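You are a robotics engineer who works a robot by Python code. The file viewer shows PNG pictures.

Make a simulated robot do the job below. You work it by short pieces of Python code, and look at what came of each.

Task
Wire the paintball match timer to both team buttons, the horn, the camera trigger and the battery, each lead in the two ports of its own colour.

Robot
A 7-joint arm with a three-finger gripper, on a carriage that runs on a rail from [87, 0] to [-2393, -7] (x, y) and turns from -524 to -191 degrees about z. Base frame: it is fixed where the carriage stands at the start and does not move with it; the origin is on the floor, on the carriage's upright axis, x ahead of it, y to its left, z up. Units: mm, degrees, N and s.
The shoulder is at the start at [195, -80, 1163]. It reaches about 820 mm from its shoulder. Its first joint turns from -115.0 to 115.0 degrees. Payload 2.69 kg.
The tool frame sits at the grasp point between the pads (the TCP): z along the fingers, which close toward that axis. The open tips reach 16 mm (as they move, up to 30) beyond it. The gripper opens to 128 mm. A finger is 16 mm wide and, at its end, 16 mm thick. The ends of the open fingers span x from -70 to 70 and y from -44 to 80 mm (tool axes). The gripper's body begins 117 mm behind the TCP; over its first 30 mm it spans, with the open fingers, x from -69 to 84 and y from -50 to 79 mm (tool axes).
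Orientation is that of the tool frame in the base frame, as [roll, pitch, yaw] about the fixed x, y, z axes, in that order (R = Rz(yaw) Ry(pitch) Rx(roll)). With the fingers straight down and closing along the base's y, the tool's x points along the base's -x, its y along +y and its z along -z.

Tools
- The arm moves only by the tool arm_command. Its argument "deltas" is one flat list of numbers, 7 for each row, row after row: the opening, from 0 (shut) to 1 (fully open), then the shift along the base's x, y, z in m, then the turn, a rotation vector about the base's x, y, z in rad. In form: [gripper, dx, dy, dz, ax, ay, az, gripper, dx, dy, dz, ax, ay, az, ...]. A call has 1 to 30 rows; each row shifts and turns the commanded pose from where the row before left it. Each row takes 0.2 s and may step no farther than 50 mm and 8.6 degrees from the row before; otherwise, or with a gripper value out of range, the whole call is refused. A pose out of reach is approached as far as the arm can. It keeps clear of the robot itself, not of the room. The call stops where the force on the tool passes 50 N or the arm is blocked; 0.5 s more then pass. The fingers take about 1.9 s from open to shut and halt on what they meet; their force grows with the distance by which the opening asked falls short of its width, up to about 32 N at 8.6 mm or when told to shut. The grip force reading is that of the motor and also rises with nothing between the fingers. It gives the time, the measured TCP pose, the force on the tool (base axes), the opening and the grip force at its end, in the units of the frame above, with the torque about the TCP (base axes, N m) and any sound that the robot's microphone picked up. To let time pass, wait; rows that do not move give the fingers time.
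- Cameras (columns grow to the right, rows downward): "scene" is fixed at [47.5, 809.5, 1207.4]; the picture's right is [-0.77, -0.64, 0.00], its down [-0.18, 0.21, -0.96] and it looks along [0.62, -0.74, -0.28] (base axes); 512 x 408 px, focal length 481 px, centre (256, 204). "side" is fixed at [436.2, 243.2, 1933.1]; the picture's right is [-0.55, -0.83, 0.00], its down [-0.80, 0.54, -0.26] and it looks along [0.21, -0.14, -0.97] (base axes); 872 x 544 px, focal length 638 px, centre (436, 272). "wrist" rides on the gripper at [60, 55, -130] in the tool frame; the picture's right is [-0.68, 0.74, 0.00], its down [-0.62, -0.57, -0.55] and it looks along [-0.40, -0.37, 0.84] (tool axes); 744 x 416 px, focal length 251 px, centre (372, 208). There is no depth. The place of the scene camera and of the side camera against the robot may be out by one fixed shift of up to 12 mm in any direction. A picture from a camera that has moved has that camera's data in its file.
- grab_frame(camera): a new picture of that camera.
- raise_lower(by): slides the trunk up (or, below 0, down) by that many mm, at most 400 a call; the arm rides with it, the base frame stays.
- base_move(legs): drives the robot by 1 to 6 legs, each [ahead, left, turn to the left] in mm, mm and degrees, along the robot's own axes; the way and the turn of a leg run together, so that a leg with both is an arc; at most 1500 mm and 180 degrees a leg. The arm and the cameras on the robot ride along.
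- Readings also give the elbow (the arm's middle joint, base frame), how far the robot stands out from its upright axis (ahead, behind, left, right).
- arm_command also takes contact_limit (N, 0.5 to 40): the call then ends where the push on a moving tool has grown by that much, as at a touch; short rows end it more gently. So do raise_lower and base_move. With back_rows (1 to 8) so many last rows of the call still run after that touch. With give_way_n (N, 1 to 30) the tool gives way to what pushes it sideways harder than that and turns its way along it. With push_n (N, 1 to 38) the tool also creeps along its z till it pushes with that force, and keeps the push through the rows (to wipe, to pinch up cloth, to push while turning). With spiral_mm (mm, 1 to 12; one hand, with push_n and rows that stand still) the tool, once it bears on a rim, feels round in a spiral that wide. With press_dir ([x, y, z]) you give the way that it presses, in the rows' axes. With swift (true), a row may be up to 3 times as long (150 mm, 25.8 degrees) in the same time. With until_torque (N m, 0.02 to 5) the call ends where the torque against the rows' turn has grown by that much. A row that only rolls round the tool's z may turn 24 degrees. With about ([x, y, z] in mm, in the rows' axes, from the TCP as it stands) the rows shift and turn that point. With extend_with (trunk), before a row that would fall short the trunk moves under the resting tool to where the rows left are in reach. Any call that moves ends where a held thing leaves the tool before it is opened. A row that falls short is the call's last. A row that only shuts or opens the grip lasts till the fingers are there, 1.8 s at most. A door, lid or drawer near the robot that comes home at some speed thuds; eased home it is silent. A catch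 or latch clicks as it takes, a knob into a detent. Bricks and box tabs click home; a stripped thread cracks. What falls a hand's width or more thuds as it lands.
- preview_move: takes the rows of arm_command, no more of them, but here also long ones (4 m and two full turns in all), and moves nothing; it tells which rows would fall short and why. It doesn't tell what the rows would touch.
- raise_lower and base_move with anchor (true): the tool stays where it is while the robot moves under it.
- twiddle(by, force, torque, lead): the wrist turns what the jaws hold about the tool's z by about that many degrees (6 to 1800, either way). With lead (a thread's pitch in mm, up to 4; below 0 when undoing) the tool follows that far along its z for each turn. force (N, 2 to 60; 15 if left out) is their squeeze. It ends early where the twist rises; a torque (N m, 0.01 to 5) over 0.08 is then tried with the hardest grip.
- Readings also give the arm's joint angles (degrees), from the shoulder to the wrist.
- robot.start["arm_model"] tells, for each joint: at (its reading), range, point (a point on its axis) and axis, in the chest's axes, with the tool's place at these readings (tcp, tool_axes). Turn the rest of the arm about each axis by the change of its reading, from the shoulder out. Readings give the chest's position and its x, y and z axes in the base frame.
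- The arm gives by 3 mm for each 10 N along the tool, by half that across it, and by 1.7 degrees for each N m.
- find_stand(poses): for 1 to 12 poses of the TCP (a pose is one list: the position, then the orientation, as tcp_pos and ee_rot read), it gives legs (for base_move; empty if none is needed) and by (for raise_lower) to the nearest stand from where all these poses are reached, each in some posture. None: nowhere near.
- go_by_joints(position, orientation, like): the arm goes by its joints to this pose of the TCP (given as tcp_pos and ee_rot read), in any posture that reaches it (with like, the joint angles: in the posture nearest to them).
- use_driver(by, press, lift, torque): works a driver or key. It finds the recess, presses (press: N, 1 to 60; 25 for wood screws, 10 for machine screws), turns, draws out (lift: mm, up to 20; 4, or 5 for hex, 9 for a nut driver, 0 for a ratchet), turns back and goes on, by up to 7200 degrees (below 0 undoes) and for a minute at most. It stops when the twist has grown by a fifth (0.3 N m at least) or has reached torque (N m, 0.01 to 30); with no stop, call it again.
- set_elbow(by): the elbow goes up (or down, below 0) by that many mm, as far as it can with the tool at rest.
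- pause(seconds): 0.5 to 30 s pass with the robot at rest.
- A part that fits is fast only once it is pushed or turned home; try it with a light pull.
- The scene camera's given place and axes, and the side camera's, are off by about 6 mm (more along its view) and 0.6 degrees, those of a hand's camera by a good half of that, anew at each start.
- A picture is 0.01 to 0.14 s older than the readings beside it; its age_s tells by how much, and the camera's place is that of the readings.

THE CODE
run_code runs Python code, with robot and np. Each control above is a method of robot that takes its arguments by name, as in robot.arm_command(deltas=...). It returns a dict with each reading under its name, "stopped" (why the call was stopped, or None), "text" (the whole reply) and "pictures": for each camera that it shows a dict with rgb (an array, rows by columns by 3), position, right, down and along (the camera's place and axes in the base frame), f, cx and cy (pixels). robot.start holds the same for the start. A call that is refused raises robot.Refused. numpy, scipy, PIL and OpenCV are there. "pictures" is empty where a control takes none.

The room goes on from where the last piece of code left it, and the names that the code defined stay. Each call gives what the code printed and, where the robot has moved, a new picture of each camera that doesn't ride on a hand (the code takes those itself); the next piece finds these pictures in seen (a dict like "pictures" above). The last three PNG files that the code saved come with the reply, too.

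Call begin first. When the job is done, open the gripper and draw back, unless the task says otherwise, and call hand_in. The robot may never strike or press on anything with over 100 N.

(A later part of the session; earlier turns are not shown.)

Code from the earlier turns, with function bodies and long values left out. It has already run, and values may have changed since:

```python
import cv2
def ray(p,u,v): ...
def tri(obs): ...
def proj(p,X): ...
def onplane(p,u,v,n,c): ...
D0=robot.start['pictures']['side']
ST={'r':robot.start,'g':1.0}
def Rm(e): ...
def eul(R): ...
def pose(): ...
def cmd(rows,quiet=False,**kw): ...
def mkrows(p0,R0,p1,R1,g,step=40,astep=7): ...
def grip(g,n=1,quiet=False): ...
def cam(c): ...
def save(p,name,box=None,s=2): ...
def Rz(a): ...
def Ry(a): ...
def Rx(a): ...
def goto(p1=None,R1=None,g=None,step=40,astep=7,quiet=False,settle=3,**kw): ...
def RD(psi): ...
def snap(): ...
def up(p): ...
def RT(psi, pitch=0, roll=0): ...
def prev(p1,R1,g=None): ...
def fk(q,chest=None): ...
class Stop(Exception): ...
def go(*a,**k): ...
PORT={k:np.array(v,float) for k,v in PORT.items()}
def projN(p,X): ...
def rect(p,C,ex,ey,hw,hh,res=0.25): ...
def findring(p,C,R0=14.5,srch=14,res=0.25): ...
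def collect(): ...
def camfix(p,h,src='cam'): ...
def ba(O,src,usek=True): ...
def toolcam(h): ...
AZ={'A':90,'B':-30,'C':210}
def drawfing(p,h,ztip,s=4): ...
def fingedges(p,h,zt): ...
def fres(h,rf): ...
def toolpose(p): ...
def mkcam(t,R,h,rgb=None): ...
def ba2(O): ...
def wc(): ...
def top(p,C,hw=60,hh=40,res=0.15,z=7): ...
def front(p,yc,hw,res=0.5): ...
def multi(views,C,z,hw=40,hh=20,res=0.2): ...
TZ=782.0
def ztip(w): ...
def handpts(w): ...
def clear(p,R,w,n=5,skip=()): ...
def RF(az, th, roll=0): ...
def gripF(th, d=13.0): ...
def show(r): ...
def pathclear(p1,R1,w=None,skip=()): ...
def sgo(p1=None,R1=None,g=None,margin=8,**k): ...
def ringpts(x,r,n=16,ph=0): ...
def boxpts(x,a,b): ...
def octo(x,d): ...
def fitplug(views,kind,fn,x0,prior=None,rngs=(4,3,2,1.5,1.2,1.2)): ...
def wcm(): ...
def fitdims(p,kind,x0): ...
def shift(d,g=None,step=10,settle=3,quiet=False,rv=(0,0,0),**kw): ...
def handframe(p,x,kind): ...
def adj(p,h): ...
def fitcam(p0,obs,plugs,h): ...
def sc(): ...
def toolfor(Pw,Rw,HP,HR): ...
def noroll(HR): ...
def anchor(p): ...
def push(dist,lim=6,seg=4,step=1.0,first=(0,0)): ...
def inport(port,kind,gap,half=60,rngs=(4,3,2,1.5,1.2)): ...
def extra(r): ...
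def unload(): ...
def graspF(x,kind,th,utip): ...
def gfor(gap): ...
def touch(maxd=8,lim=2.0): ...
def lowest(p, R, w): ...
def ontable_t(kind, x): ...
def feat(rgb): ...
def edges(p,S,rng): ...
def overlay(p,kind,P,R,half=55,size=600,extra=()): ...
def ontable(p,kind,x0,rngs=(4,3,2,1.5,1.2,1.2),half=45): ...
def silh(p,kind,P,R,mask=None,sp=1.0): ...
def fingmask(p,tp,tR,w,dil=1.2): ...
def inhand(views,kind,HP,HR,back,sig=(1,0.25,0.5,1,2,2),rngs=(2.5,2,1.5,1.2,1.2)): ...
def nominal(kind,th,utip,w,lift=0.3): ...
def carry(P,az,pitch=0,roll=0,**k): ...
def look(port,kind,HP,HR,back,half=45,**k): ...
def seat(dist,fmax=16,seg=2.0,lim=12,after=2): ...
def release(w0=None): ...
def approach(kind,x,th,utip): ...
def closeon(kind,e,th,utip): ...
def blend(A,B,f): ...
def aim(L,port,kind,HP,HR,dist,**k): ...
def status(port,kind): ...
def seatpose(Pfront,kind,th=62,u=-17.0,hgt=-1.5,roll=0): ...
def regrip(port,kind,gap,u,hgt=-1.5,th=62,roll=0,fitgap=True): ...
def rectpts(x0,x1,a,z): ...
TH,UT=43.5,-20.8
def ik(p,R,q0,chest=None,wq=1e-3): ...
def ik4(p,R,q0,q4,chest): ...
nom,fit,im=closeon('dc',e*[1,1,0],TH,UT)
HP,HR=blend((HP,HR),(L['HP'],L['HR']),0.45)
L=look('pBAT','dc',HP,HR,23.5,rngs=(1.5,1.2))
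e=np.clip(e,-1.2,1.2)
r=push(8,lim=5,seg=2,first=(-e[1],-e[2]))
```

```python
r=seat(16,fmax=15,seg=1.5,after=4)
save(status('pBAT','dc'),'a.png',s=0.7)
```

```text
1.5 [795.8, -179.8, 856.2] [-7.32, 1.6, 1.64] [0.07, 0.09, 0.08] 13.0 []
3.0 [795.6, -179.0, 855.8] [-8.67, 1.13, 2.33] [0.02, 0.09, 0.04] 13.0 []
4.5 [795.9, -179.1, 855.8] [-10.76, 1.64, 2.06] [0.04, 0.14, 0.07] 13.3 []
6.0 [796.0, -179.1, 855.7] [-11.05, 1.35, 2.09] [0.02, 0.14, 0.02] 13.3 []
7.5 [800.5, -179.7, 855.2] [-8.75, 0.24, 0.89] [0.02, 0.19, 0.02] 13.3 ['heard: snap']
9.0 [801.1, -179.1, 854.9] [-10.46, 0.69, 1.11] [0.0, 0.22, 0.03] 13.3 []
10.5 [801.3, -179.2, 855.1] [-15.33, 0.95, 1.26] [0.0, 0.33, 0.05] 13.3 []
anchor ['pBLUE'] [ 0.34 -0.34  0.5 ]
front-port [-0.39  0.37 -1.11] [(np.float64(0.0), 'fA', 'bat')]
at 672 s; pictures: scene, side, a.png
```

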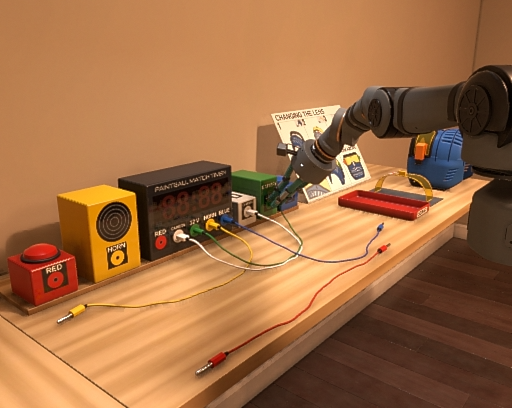

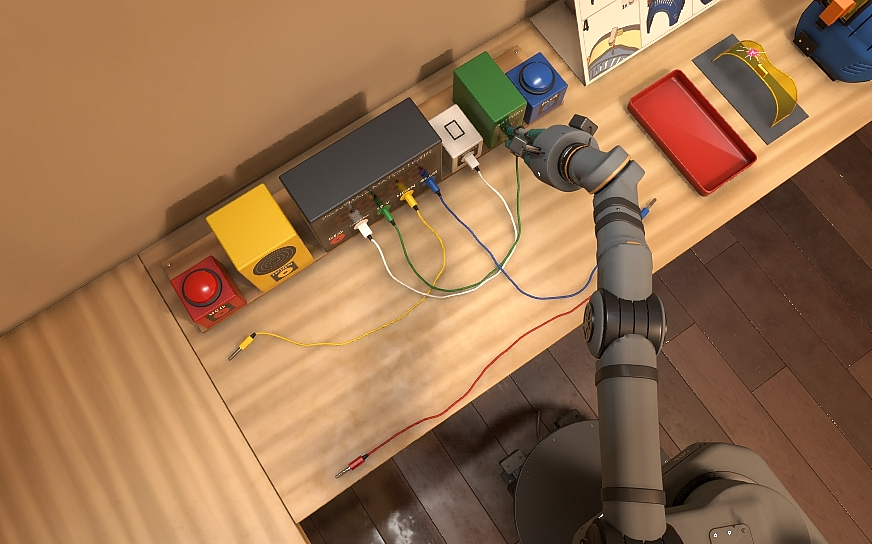

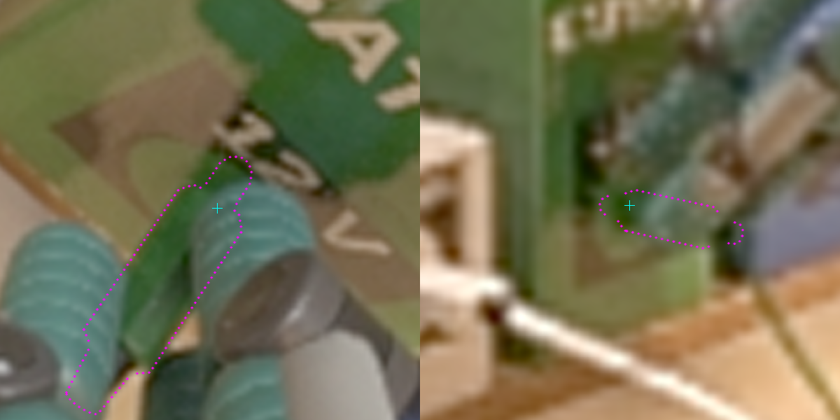

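```python
def release():
    unload();w0=ST['r']['gripper_width']
    g1=(w0+3.6)/128;g2=(w0+7.5)/128
    cmd([[(w0-2)/128,0,0,0,0,0,0],[g1,-0.001,0,0,0,0,0],[g1,-0.001,0,0,0,0,0],[g1,0,0,0,0,0,0],[g1,-0.002,0,0.0005,0,0,0],[g2,-0.0015,0,0.002,0,0,0],[g2,-0.001,0,0.003,0,0,0],[g2,-0.001,0,0.004,0,0,0],[g2,0,0,0,0,0,0],[g2,0,0,0,0,0,0]])
release()
shift([-6,0,25],step=5,quiet=True)
sgo([772,-215,895],RF(0,30),step=10,astep=4,margin=5)
p,x,im=inport('pBAT','dc',0.5,half=36,rngs=(2,1.5,1.2))
save(im,'a.png',s=0.8)
```

```text
unloaded [801.0, -179.3, 854.8] [-2.34, 0.76, -0.57]
t 680.3 pos [795.1, -179.1, 864.8] rot [135.8, -0.1, 88.3] F [0.34, -0.21, 0.5] T [-0.01, -0.03, -0.03] w 20.5 gf 0.0 q [-69.4, 107.7, 88.7, 22.8, 30.5, 44.7, 15.0] stop None
t 683.7 pos [770.6, -213.4, 896.0] rot [149.9, 0.0, 90.0] F [-0.29, -0.13, -0.04] T [-0.01, -0.04, 0.02] w 20.5 gf 0.0 q [-52.2, 92.6, 76.3, 32.3, 9.0, 58.7, 21.6] stop None
anchor ['pBAT', 'pBLUE'] [ 0.2   0.86 -0.17]
gap,pitch,yaw,roll [ 0.38 -0.21 -0.58 -1.49] sd [0.16 1.07 0.22 2.26] 0.2
at 684 s; pictures: scene, side, a.png
```

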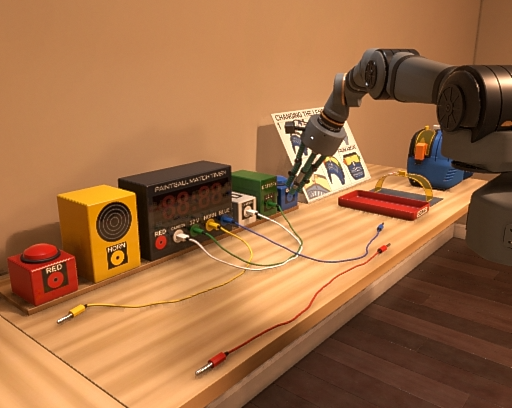

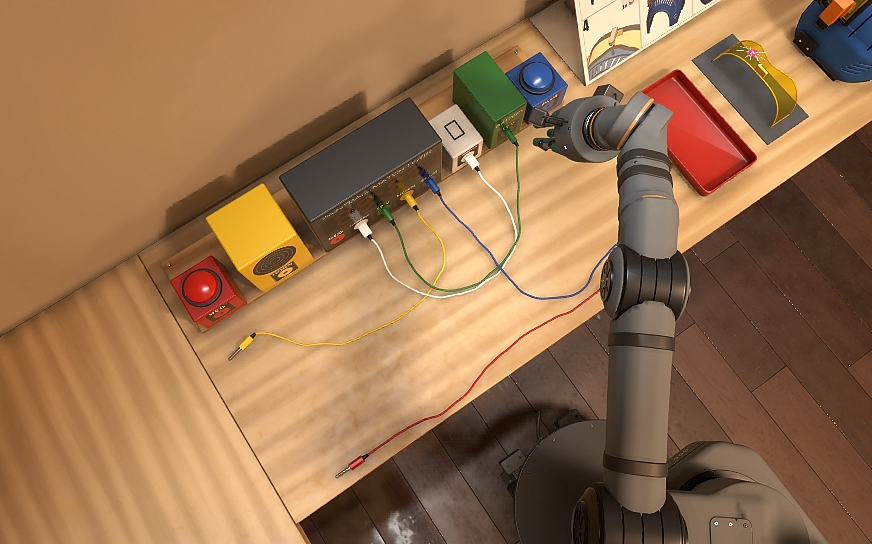

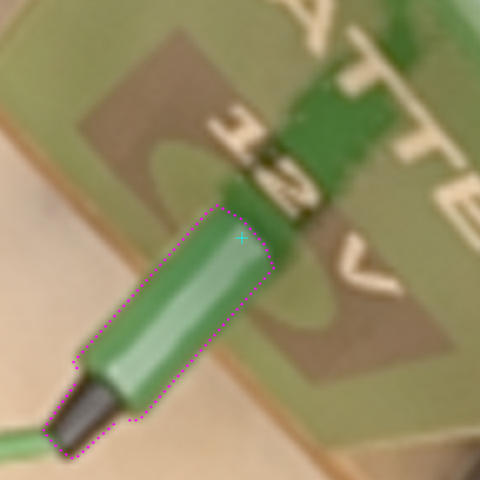

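```python
TH,UT=48.5,-21.0
x=np.array([571,-324.4,-78.6]);pg,Rg=graspF(x,'jack',TH,UT);print(pg,clear(pg,Rg,23,3,skip=('table',)))
sgo([690,-260,900],RF(-40,36),step=20,astep=4,g=gfor(18))
sgo(pg+[-8,30,45],Rg,step=20,astep=4)
p=wcm();x,im0=ontable(p,'jack',x);pg,Rg=graspF(x,'jack',TH,UT);print(prev(pg,Rg));save(im0,'a.png',s=0.8)
```

```text
[ 563.84 -288.87  811.18] [(np.float64(57.5), 'fA', 'tray'), (np.float64(73.0), 'fC', 'tray'), (np.float64(79.7), 'fB', 'tray')]
t 686.6 pos [690.8, -260.1, 900.4] rot [143.8, 0.0, 50.1] F [-0.54, -0.05, -0.01] T [0.01, 0.01, -0.01] w 23.1 gf 0.1 q [-80.6, 118.3, 71.6, 46.2, -10.5, 30.4, 86.5] stop None
t 690.7 pos [556.8, -259.7, 857.1] rot [131.8, 0.1, 11.4] F [-0.64, -0.14, 0.22] T [0.0, 0.0, 0.0] w 23.1 gf 0.1 q [-57.2, 89.9, 64.7, 106.1, 65.8, -49.1, 92.9] stop None
on table [ 571.87 -317.56  -75.79] [0.15 0.24 0.46] 0.25
every row is in reach
at 691 s; pictures: scene, side, a.png
```

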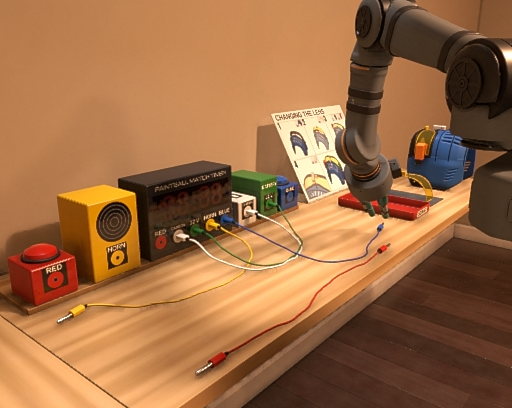

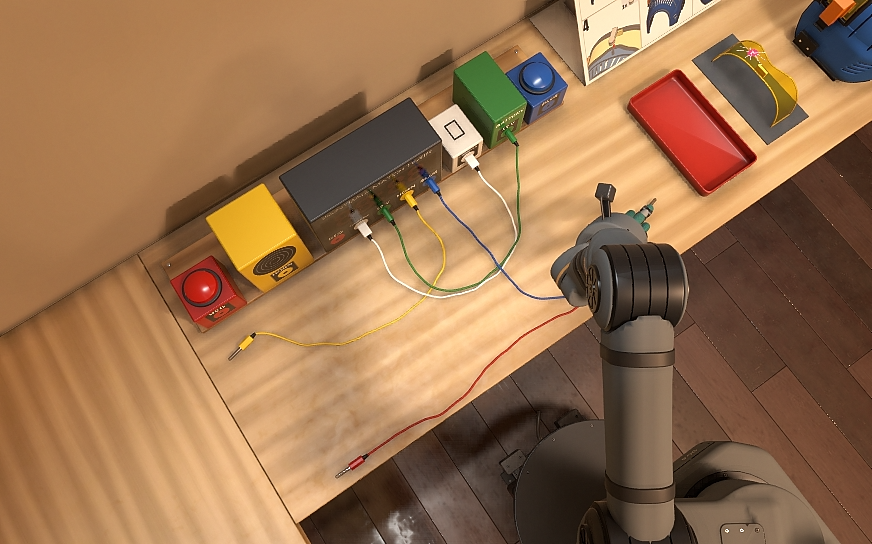

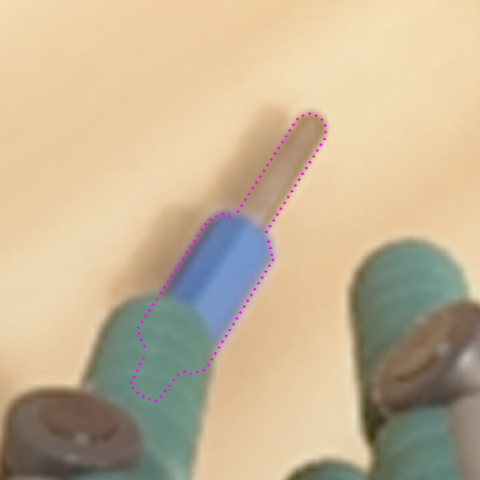

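```python
sgo(pg+[-2,8,30],Rg,step=10,astep=4,quiet=True)
p,x,x_,im,e=approach('jack',x,TH,UT);save(im,'a.png',s=0.7)
```

```text
on table [ 572.34 -318.08  -76.2 ] [0.09 0.19 0.25] 0.1
on table [ 572.24 -317.78  -76.26] [0.08 0.17 0.22] 0.1
touch True [562.5, -282.7, 812.5] [-0.51, 0.07, 0.66]
dz 0.37
err by earlier fit (plug axes) [ 0.32  0.85 -1.96]
on table [ 571.77 -319.01  -75.76] [0.08 0.17 0.2 ] 0.28
err (plug axes) [ 1.3   0.09 -1.96]
at 699 s; pictures: scene, side, a.png
```

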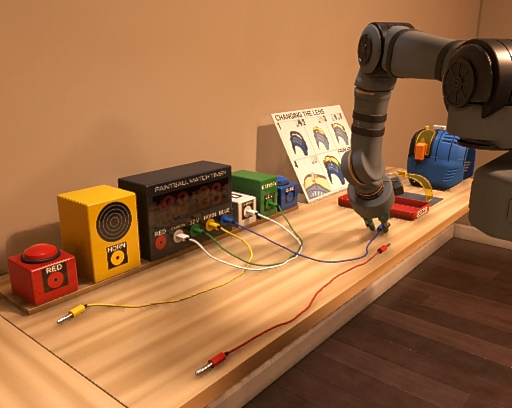

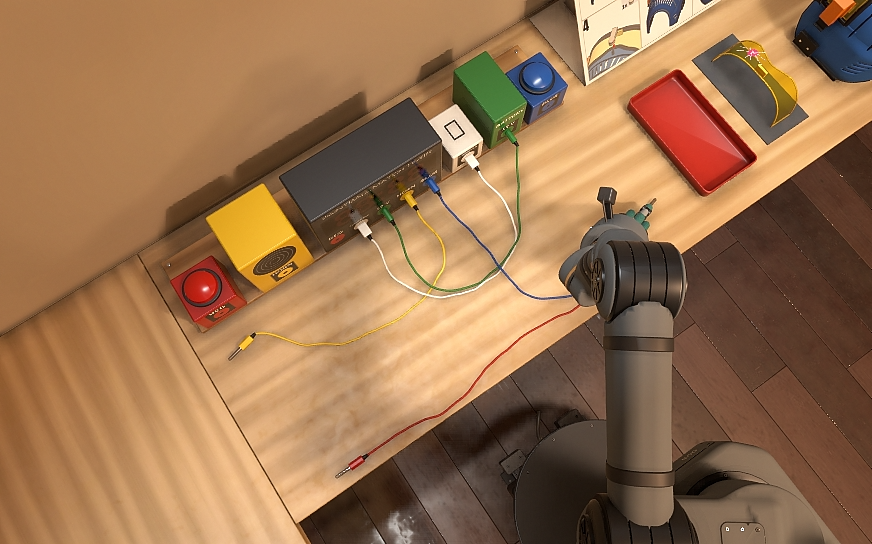

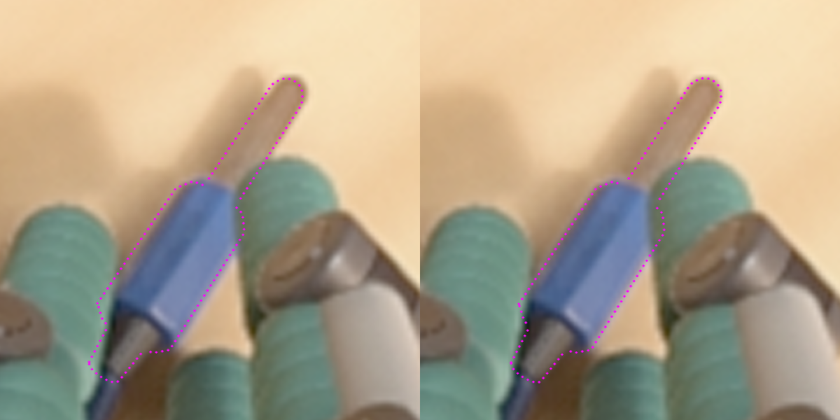

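```python
nom,fit,im=closeon('jack',e*[1,1,0],TH,UT);save(im,'a.png',s=0.7)
HP,HR=blend(nom,fit,0.8)
assert 14<ST['r']['gripper_width']<17
carry([640,-310,835],-45)
carry([720,-290,845],-15)
carry([770,-277,840],0)
carry(PORT['pBLUE']-[30+14,0,0],0,step=8)
L=look('pBLUE','jack',HP,HR,22.5,half=55,rngs=(1.5,1.5,1.2));save(L['im'],'b.png',s=0.8)
```

```text
touch True [562.8, -282.5, 811.0] [0.38, -0.11, -0.04]
t 708.6 pos [562.8, -282.4, 810.9] rot [131.5, 0.1, 13.7] F [-0.11, -0.02, -0.07] T [0.01, -0.02, -0.01] w 15.6 gf 31.6 q [-54.7, 90.8, 74.0, 98.5, 58.2, -50.1, 96.0] stop None
in hand d [ 0.93 -0.1  -0.24 -0.1   0.21 -0.16] sd [0.38 0.25 0.41 0.63 0.48 0.35] 0.15
t 711.3 pos [562.4, -284.2, 833.0] rot [131.5, 0.1, 13.7] F [-0.37, 0.19, -0.07] T [0.0, -0.03, -0.01] w 15.6 gf 32.7 q [-54.8, 91.2, 70.1, 101.1, 58.6, -49.0, 94.3] stop None
t 714.8 pos [613.4, -285.2, 859.0] rot [131.5, 0.0, 44.9] F [0.27, 0.55, -0.04] T [0.01, 0.03, -0.03] w 15.6 gf 32.2 q [-55.3, 103.5, 63.4, 104.3, 6.7, -42.1, 102.3] stop None
t 717.7 pos [687.7, -277.9, 868.0] rot [131.4, -0.2, 75.4] F [0.27, 0.34, -0.02] T [0.0, 0.02, -0.03] w 15.6 gf 31.9 q [-32.8, 88.3, 63.4, 99.1, -44.4, -42.7, 120.6] stop None
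t 719.9 pos [731.3, -277.1, 863.6] rot [131.3, -0.1, 90.1] F [0.26, 0.23, -0.39] T [-0.03, -0.01, -0.02] w 15.6 gf 31.7 q [-17.5, 71.9, 65.7, 91.3, -65.2, -45.3, 132.4] stop None
t 721.8 pos [755.1, -277.3, 856.4] rot [131.3, -0.1, 90.1] F [0.38, 0.11, -0.07] T [0.0, -0.02, 0.03] w 15.6 gf 32.5 q [-15.7, 67.1, 68.1, 87.3, -64.5, -43.4, 133.9] stop None
anchor ['pBAT', 'pBLUE'] [ 0.35  1.33 -0.51]
in hand d [ 0.47 -0.06 -0.33 -0.5  -0.41 -1.34] sd [0.37 0.23 0.49 1.35 1.01 0.57] 0.33
tip-port [-13.94  -0.68   0.72] (unfitted [-14.39   0.61   0.67] ) rpy [-0.47 -0.42 -1.39]
at 723 s; pictures: scene, side, a.png, b.png
```

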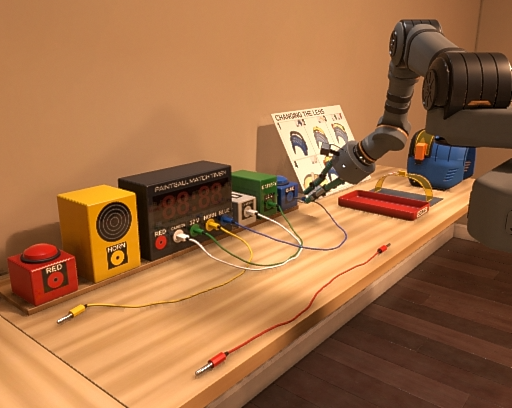

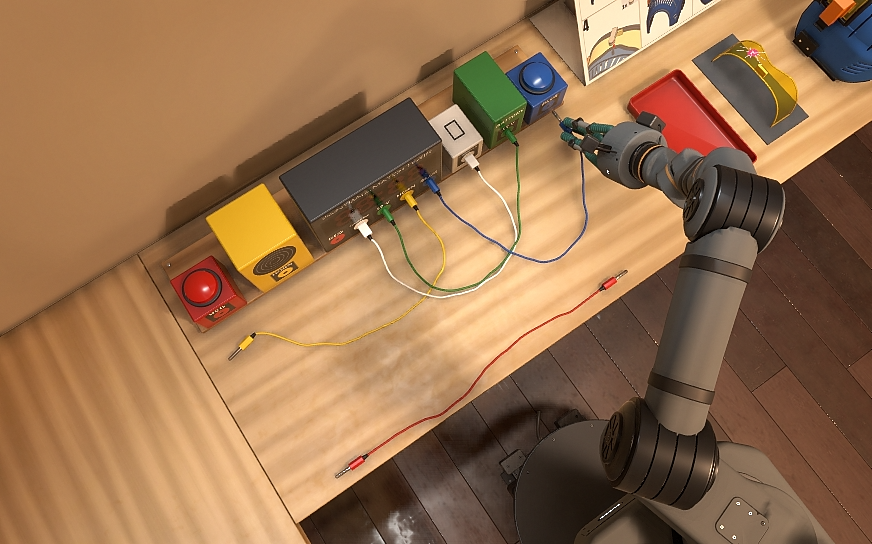

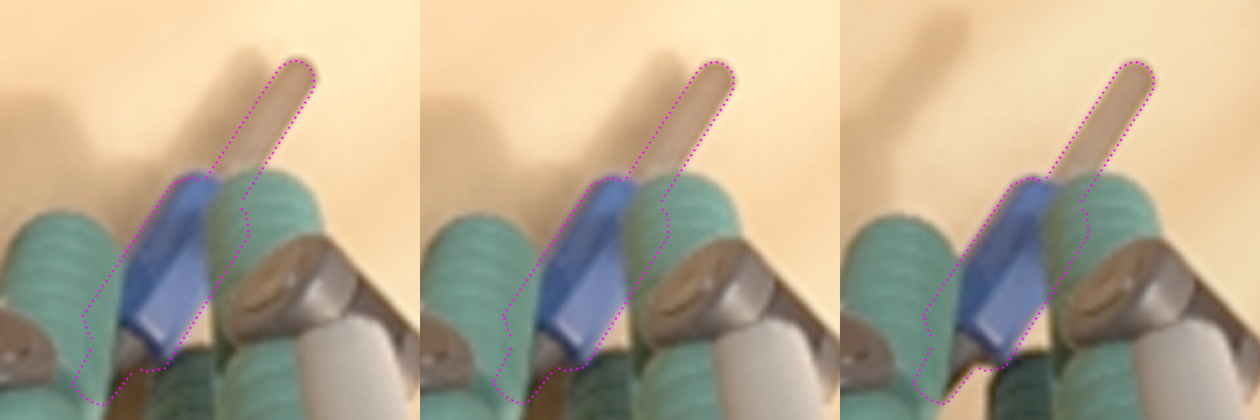

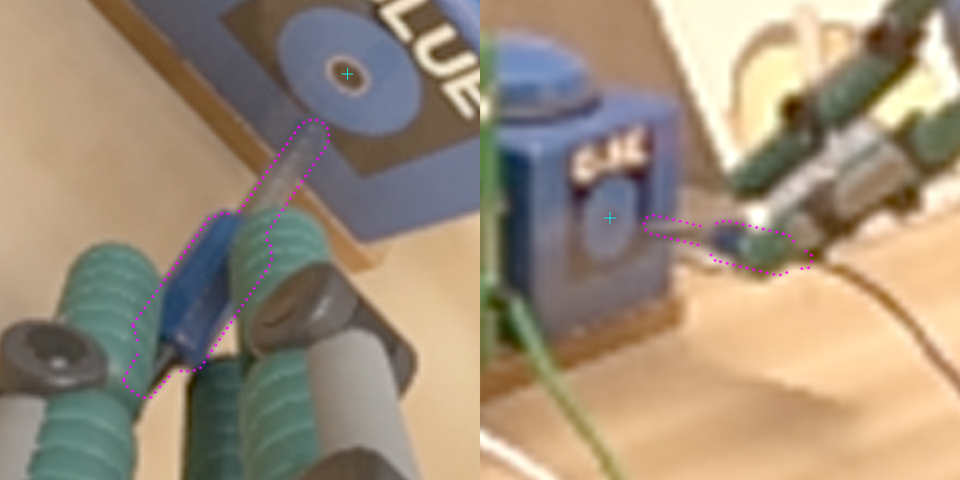

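```python
HP,HR=blend((HP,HR),(L['HP'],L['HR']),0.5)
aim(L,'pBLUE','jack',HP,HR,4.5)
L=look('pBLUE','jack',HP,HR,22.5,half=50,rngs=(1.5,1.2));save(L['im'],'a.png',s=0.8)
```

```text
move [ 9.75 -0.9  -0.45] [0.23 0.21 0.72]
anchor ['pBAT', 'pBLUE'] [ 0.25  0.97 -0.4 ]
in hand d [ 0.48 -0.22 -0.38 -0.44  0.46 -0.35] sd [0.41 0.26 0.53 1.33 0.81 0.43] 0.18
tip-port [-3.56  0.27 -1.97] (unfitted [-4.04  0.81 -1.17] ) rpy [-0.42  0.57 -0.17]
at 728 s; pictures: scene, side, a.png
```

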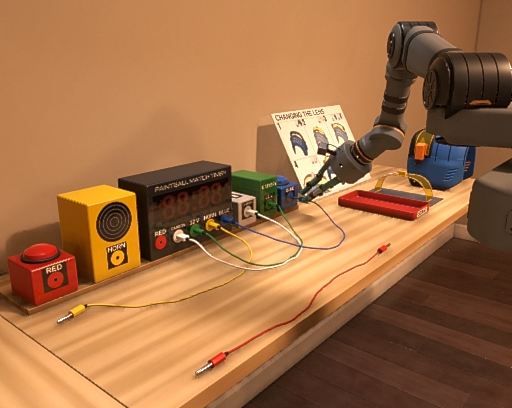

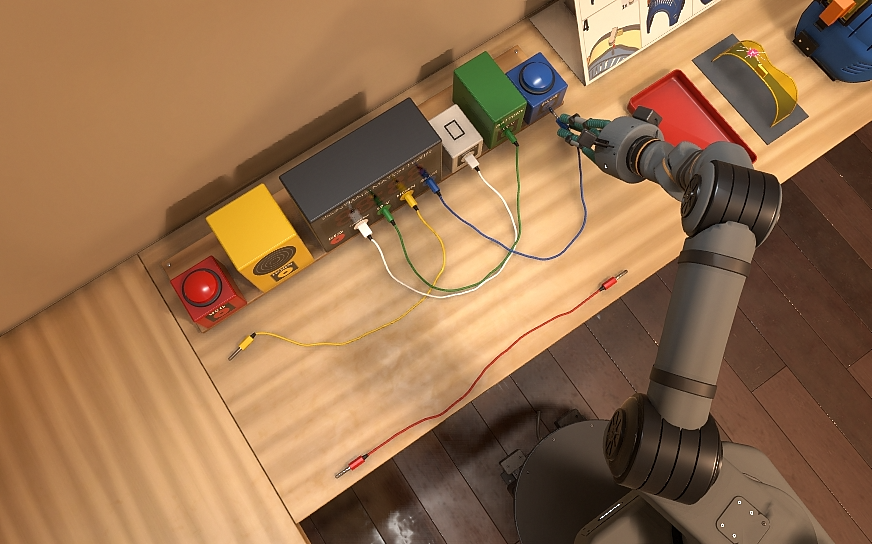

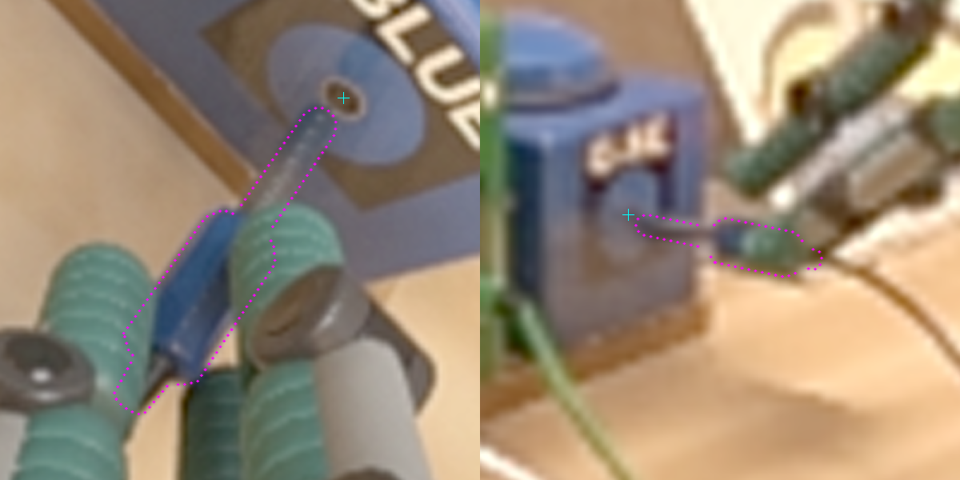

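```python
e=(L['err']+L['err0'])/2
shift([0.5,-e[1],-e[2]*0.9],quiet=True)
r=push(9,lim=5,seg=3)
F=r.get('mean force')
if not r['stopped'] and F[0]>-3:
    r=seat(14,fmax=10,seg=3)
    if not r['stopped']: r=seat(20,fmax=16,seg=2,after=3)
save(status('pBLUE','jack'),'a.png',s=0.7)
```

```text
3 [767.0, -278.5, 854.4] [-0.02, 0.1, -0.41] [0.02, -0.03, -0.02] 15.6 []
6 [769.3, -280.2, 855.7] [0.09, -0.07, -0.21] [0.01, 0.0, -0.01] 15.6 []
9 [772.7, -278.9, 854.8] [0.09, 0.46, 0.05] [0.01, -0.02, 0.0] 15.6 []
3 [775.5, -279.6, 855.4] [-0.15, 0.93, -0.1] [0.05, 0.02, 0.08] 15.6 []
6 [778.4, -278.4, 855.0] [-0.88, 1.06, -0.3] [0.03, 0.04, 0.07] 15.6 []
9 [780.2, -279.8, 855.9] [-4.13, 1.01, -0.4] [0.03, 0.1, 0.07] 15.6 []
12 [783.8, -278.4, 854.8] [-2.94, 1.21, -0.05] [0.0, 0.07, 0.07] 15.6 []
15 [786.4, -279.1, 855.3] [-4.12, 1.0, 0.2] [0.05, 0.09, 0.07] 15.6 []
2 [787.6, -278.5, 855.5] [-7.84, 1.41, 0.64] [0.05, 0.12, 0.07] 15.6 []
4 [788.1, -278.4, 855.5] [-9.47, 1.02, 0.5] [0.02, 0.15, 0.08] 15.6 []
6 [788.2, -278.6, 856.3] [-12.75, 1.8, 0.65] [0.02, 0.25, 0.09] 15.6 []
8 [791.9, -279.0, 855.7] [-9.42, 2.42, 0.4] [0.06, 0.22, 0.07] 15.6 []
10 [795.0, -279.6, 855.5] [-9.76, 2.82, 0.47] [0.08, 0.2, 0.14] 15.6 []
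12 [796.0, -279.0, 855.7] [-9.44, 1.89, 0.44] [0.02, 0.15, 0.1] 15.6 ['heard: snap']
14 [799.7, -278.5, 855.8] [-9.48, 1.57, 0.72] [0.04, 0.15, 0.04] 15.6 []
16 [799.7, -278.5, 855.8] [-12.13, 1.98, 0.94] [0.07, 0.22, 0.09] 15.6 []
18 [799.9, -278.7, 855.8] [-16.43, 3.9, 1.5] [0.09, 0.31, 0.12] 15.6 []
anchor ['pBAT'] [-0.18  0.63  0.04]
front-port [-0.64 -0.9  -0.04] [(np.float64(1.0), 'fA', 'blue')]
at 757 s; pictures: scene, side, a.png
```

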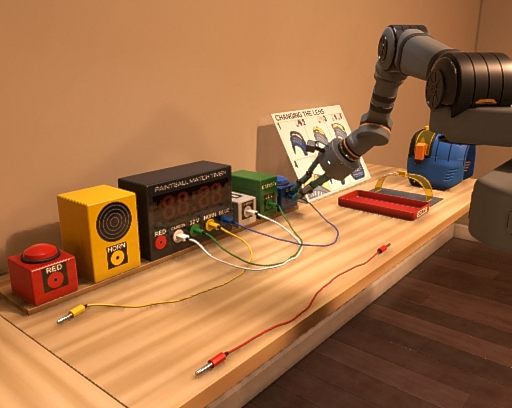

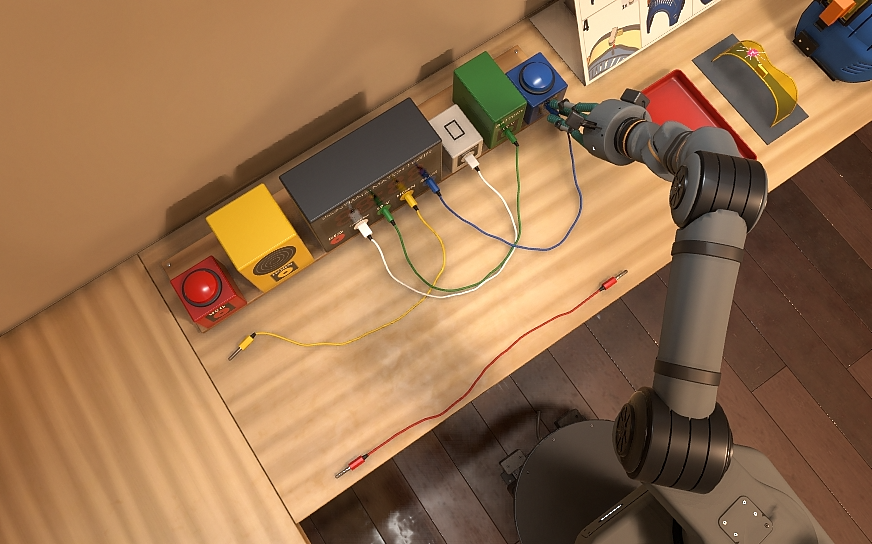

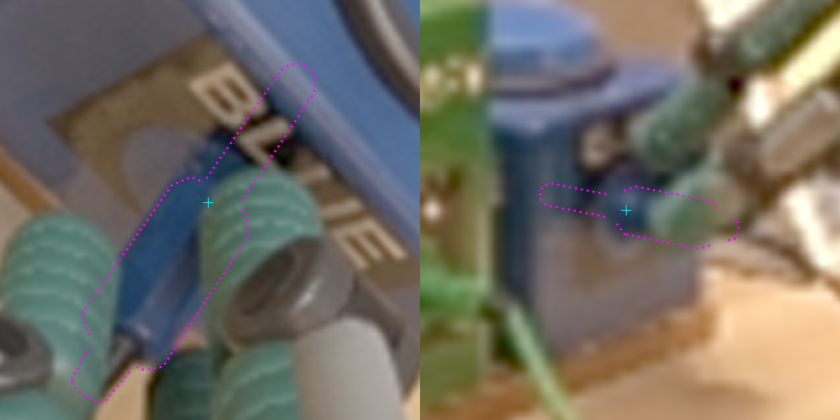

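```python
release()
shift([-8,0,25],step=5,quiet=True)
sgo([770,-305,898],RF(0,30),step=10,astep=4,margin=5)
p,x,im=inport('pBLUE','jack',0.5,half=36,rngs=(2,1.5,1.2))
sgo([720,-100,930],RF(0,36),step=30,astep=4)
sgo([720,150,930],RF(30,42),step=30,astep=4)
sgo([730,330,890],RF(75,46),step=30,astep=4)
p=wcm();save(np.hstack([im,cv2.resize(rect(p,[765,430,788],[0,-1,0],[-1,0,0],75,75,0.25),(600,600))]),'a.png',s=0.9)
```

```text
unloaded [799.6, -278.5, 855.5] [-0.63, 0.85, -2.39]
t 766.7 pos [791.3, -278.2, 864.5] rot [131.4, -0.4, 90.9] F [-0.08, 0.15, 0.56] T [0.01, 0.0, 0.01] w 22.9 gf 0.0 q [-11.1, 58.4, 69.0, 81.6, -68.8, -40.6, 141.1] stop None
Traceback (most recent call last):
  File "code85", line 4, in <module>
    sgo([770,-305,898],RF(0,30),step=10,astep=4,margin=5)
    ~~~^^^^^^^^^^^^^^^^^^^^^^^^^^^^^^^^^^^^^^^^^^^^^^^^^^
  File "code20", line 15, in sgo
    if 'every row' not in t: raise Stop(t)
                             ^^^^^^^^^^^^^
Stop: would fall short: row 2 (row 2: joint 7 at its end (1 is at the shoulder); short by 6.0 mm and 4.0 degrees; another posture of the arm reaches the last pose; with extend_with the robot looks for a place from which the rows are in reach)
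at 769 s; pictures: scene, side
```

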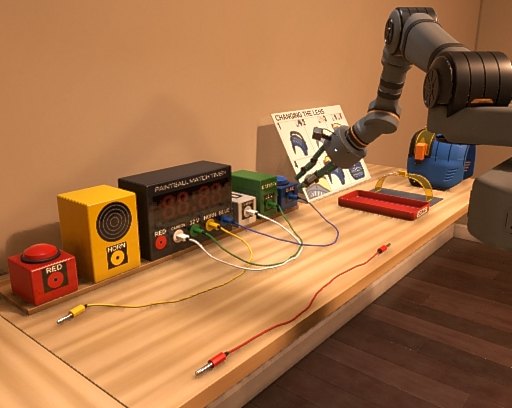

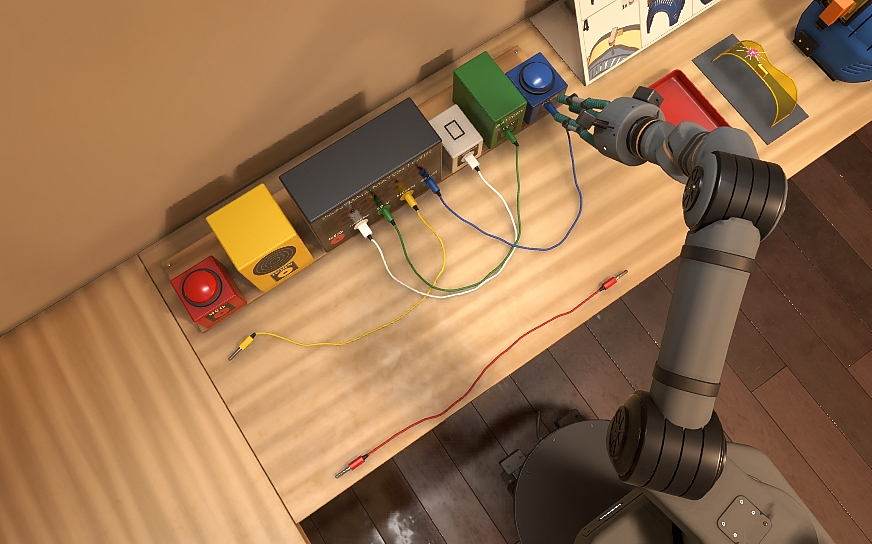

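```python
sgo([775,-305,895],RF(-10,42),step=10,astep=4,margin=5)
p,x,im=inport('pBLUE','jack',0.5,half=36,rngs=(2,1.5,1.2))
sgo([740,-100,920],RF(0,46),step=30,astep=4)
sgo([730,150,920],RF(25,46),step=30,astep=4)
sgo([730,330,890],RF(70,46),step=30,astep=4)
p=wcm();save(np.hstack([im,cv2.resize(rect(p,[765,430,788],[0,-1,0],[-1,0,0],75,75,0.25),(600,600))]),'a.png',s=0.9)
```

```text
t 770.1 pos [774.3, -305.7, 894.2] rot [138.2, 0.2, 80.1] F [0.04, 0.09, 0.05] T [0.02, -0.02, 0.0] w 22.9 gf 0.0 q [-8.2, 53.2, 59.3, 88.6, -73.3, -26.6, 148.2] stop None
anchor ['pBAT', 'pBLUE'] [0.3  0.16 0.1 ]
gap,pitch,yaw,roll [ -0.01  -0.04   1.86 -12.26] sd [0.17 0.98 0.27 1.62] 0.27
t 772.4 pos [741.2, -97.2, 920.8] rot [134.1, -0.1, 89.8] F [-0.21, 0.35, -0.21] T [0.0, -0.03, -0.02] w 22.9 gf 0.0 q [-51.2, 87.2, 53.2, 103.9, -49.0, -34.7, 126.4] stop None
t 774.9 pos [729.9, 146.1, 917.6] rot [133.9, 0.0, 115.0] F [0.12, 0.25, 0.06] T [0.0, 0.0, -0.01] w 22.9 gf 0.1 q [-64.8, 78.3, 49.9, 111.1, -45.7, -38.1, 121.7] stop None
t 778.0 pos [730.6, 328.4, 890.8] rot [134.2, -0.3, 160.1] F [0.07, 0.27, -0.37] T [0.01, 0.01, 0.02] w 22.9 gf 0.1 q [-40.7, 35.6, 58.9, 92.3, -83.9, -47.6, 144.7] stop None
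at 778 s; pictures: scene, side, a.png
```

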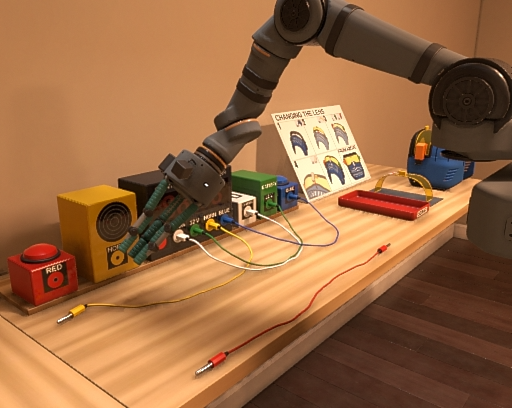

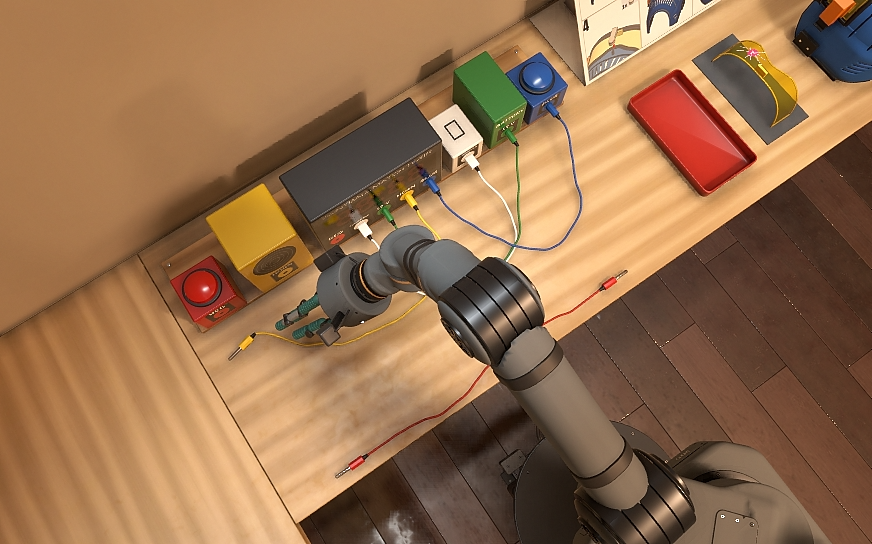

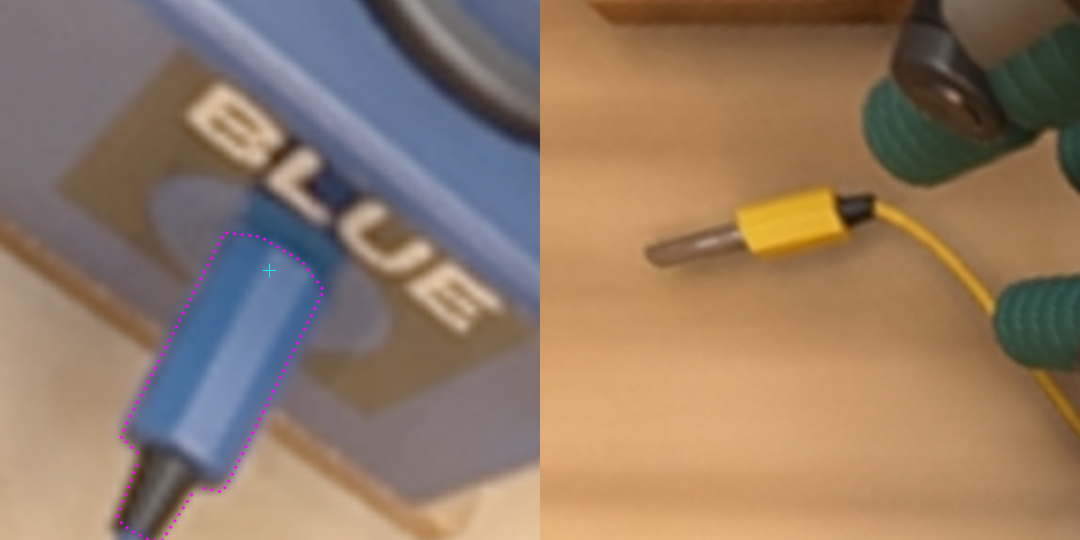

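```python
x,im=ontable(p,'jack',[774.7,448.6,103])
for th in(31,40,48):
    pg,Rg=graspF(x,'jack',th,-21);print(th,clear(pg,Rg,23,3,skip=('table',)))
def sidept(u,v,z=784): return onplane(D0,u,v,[0,0,1],z+8)[:2]+[6.5,2]
for uv in[(256,334),(275,335),(300,343),(325,345),(360,337),(400,318),(430,292)]: print(uv,sidept(*uv))
for uv in[(357,462),(608,284)]: print('red',sidept(*uv,788))
save(rect(p,[700,380,784],[0,-1,0],[-1,0,0],150,130,0.4),'a.png',s=1)
```

```text
on table [775.29 445.87 103.47] [0.12 0.26 0.38] 0.16
31 [(np.float64(-14.8), 'body', 'horn'), (np.float64(-6.3), 'kC', 'horn'), (np.float64(10.3), 'box', 'horn')]
40 [(np.float64(-20.0), 'body', 'horn'), (np.float64(-13.6), 'box', 'horn'), (np.float64(-10.4), 'kC', 'horn')]
48 [(np.float64(-29.7), 'box', 'horn'), (np.float64(-25.9), 'body', 'horn'), (np.float64(-13.5), 'kC', 'horn')]
(256, 334) [779.99 411.21]
(275, 335) [759.42 383.55]
(300, 343) [721.91 353.35]
(325, 345) [693.9  317.77]
(360, 337) [671.38 257.73]
(400, 318) [660.7  178.82]
(430, 292) [670.96 106.65]
red [490.42 375.7 ]
red [ 501.71 -173.43]
at 778 s; pictures: a.png
```

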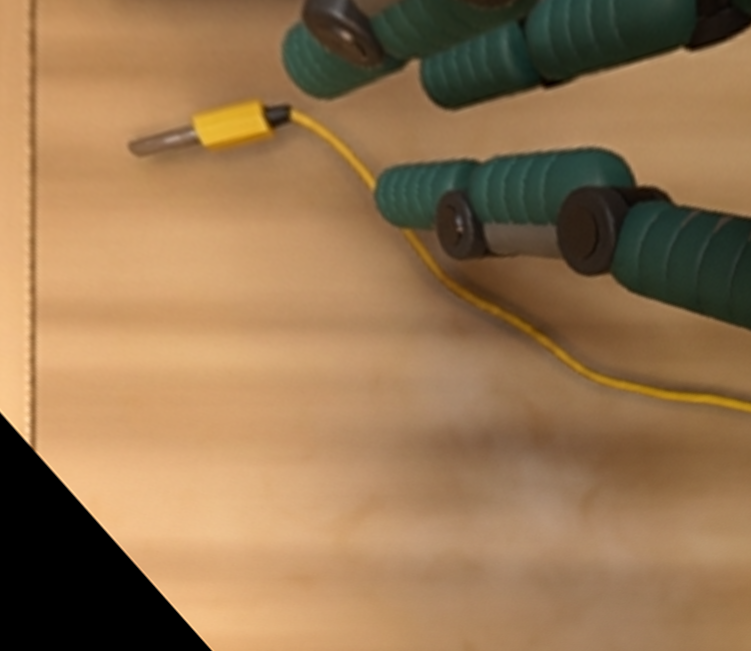

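```python
Rn=RF(38,22);w=4.5
def tcp_for_mid(xy,R,w,h):
    p=np.array([xy[0],xy[1],800.])-R@np.array([0,-(w/2+8)/2,ztip(w)]);p[2]+=TZ+h-lowest(p,R,w);return p
pn=tcp_for_mid([788,374],Rn,w,0.5);print(pn,clear(pn,Rn,w,3,skip=('table',)))
sgo(pn+[-15,-5,60],Rn,g=w/128,step=20,astep=4)
sgo(pn+[0,0,20],step=10)
p=wcm();im=rect(p,[770,400,785],[0,-1,0],[-1,0,0],75,75,0.25).copy()
for a in AZ.values():
    c=pn+Rn@np.array([(w/2+8)*np.cos(np.radians(a)),(w/2+8)*np.sin(np.radians(a)),ztip(w)])
    cv2.circle(im,(int((475-c[1])/.25),int((845-c[0])/.25)),32,(255,0,255),1)
save(im,'a.png',s=0.8)
```

```text
[784.15 370.99 810.67] [(np.float64(18.8), 'box', 'horn'), (np.float64(21.2), 'fA', 'board'), (np.float64(26.9), 'fC', 'board')]
Traceback (most recent call last):
  File "code88", line 6, in <module>
    sgo(pn+[-15,-5,60],Rn,g=w/128,step=20,astep=4)
    ~~~^^^^^^^^^^^^^^^^^^^^^^^^^^^^^^^^^^^^^^^^^^^
  File "code20", line 15, in sgo
    if 'every row' not in t: raise Stop(t)
                             ^^^^^^^^^^^^^
Stop: would fall short: row 2, 3 (row 2: joint 7 at its end (1 is at the shoulder); short by 9.0 mm and 6.0 degrees; another posture of the arm reaches the last pose; with extend_with the robot looks for a place from which the rows are in reach)
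at 778 s; pictures: scene, side
```

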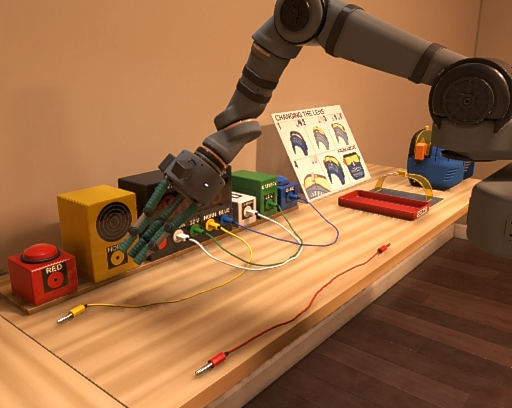

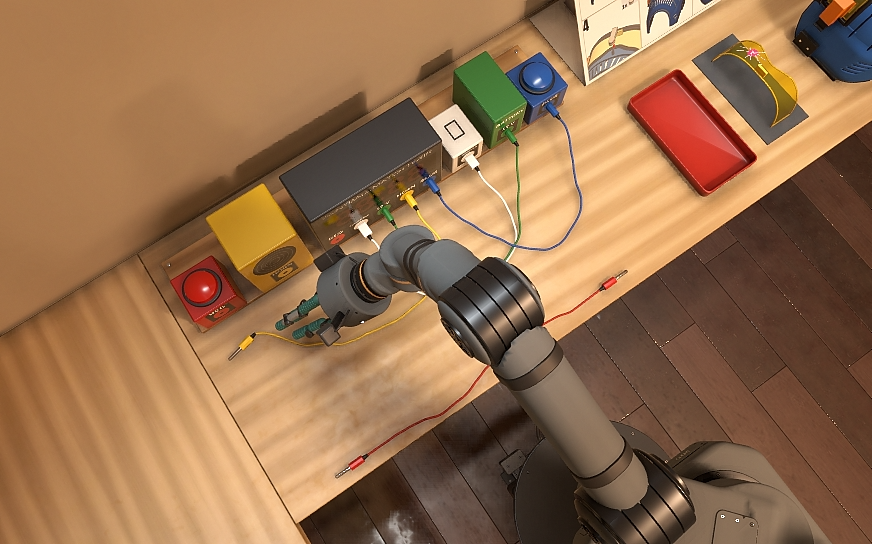

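```python
sgo([720,240,910],RF(18,46),g=w/128,step=20,astep=4)
sgo([720,260,910],RF(18,15),step=20,astep=4)
sgo(pn+[-15,-5,60],Rn,step=20,astep=4)
sgo(pn+[0,0,20],step=10)
p=wcm();im=rect(p,[770,400,785],[0,-1,0],[-1,0,0],75,75,0.25).copy()
for a in AZ.values():
    c=pn+Rn@np.array([(w/2+8)*np.cos(np.radians(a)),(w/2+8)*np.sin(np.radians(a)),ztip(w)])
    cv2.circle(im,(int((475-c[1])/.25),int((845-c[0])/.25)),32,(255,0,255),1)
save(im,'a.png',s=0.8)
```

```text
t 781.5 pos [718.9, 240.6, 912.3] rot [133.7, 0.2, 108.4] F [0.06, -0.52, -0.34] T [0.0, -0.03, 0.03] w 4.7 gf 0.0 q [-78.3, 74.3, 50.5, 109.2, -15.0, -31.2, 108.6] stop None
t 784.1 pos [718.8, 260.0, 908.7] rot [165.1, 0.1, 107.7] F [0.0, 0.09, -0.13] T [-0.02, 0.01, -0.03] w 4.7 gf 0.1 q [-13.2, -16.4, 46.0, 92.2, -15.1, 31.7, 99.6] stop None
t 786.2 pos [769.9, 366.2, 870.8] rot [158.0, 0.0, 128.1] F [-0.19, 0.4, -0.07] T [0.0, 0.0, 0.02] w 4.7 gf 0.0 q [-15.1, -18.0, 64.6, 65.8, -4.1, 32.1, 73.6] stop None
t 787.8 pos [783.7, 372.8, 830.7] rot [158.0, -0.1, 128.0] F [-0.15, 0.52, -0.1] T [-0.01, -0.02, -0.02] w 4.7 gf 0.0 q [-17.3, -14.9, 73.7, 55.5, -3.9, 33.5, 72.0] stop None
at 788 s; pictures: scene, side, a.png
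```

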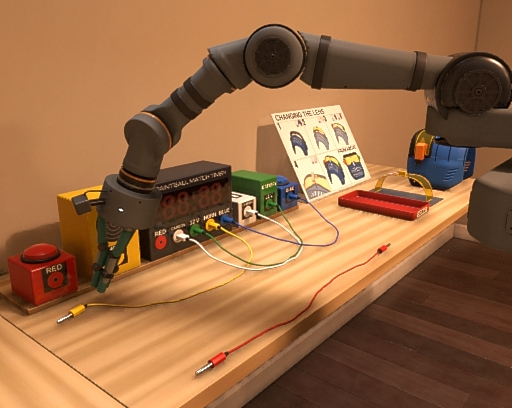

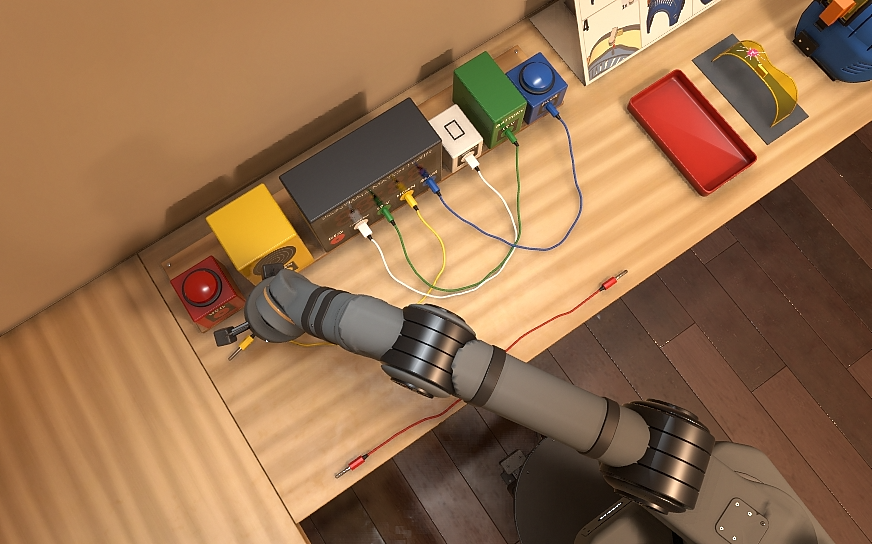

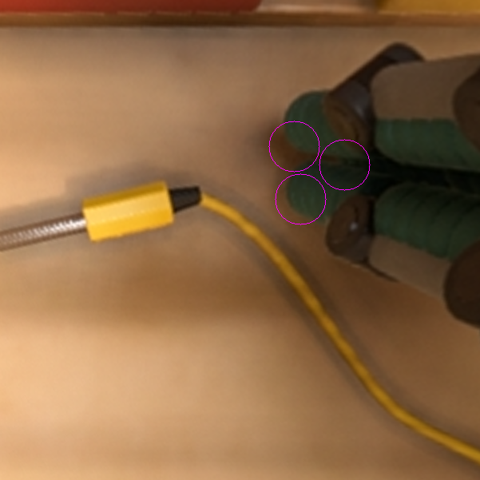

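```python
shift([0,0,-14],step=4,contact_limit=3,quiet=True)
touch(10)
shift([0,0,1.0],quiet=True)
shift([-48,14,0],step=3,contact_limit=4)
shift([6,-4,30],step=5,quiet=True)
sgo(pose()[0]+[-10,-20,30],step=10,quiet=True)
p=wcm();save(rect(p,[750,420,788],[0,-1,0],[-1,0,0],75,75,0.25),'a.png',s=0.8)
```

```text
touch True [785.5, 371.5, 810.1] [0.02, 0.0, 0.0]
t 798.3 pos [737.0, 386.0, 809.5] rot [157.9, 0.0, 128.1] F [0.16, 0.21, 0.12] T [0.0, 0.05, -0.02] w 4.7 gf 0.0 q [-17.8, -18.9, 70.0, 70.9, -3.0, 19.7, 81.9] stop None
at 802 s; pictures: scene, side, a.png
```

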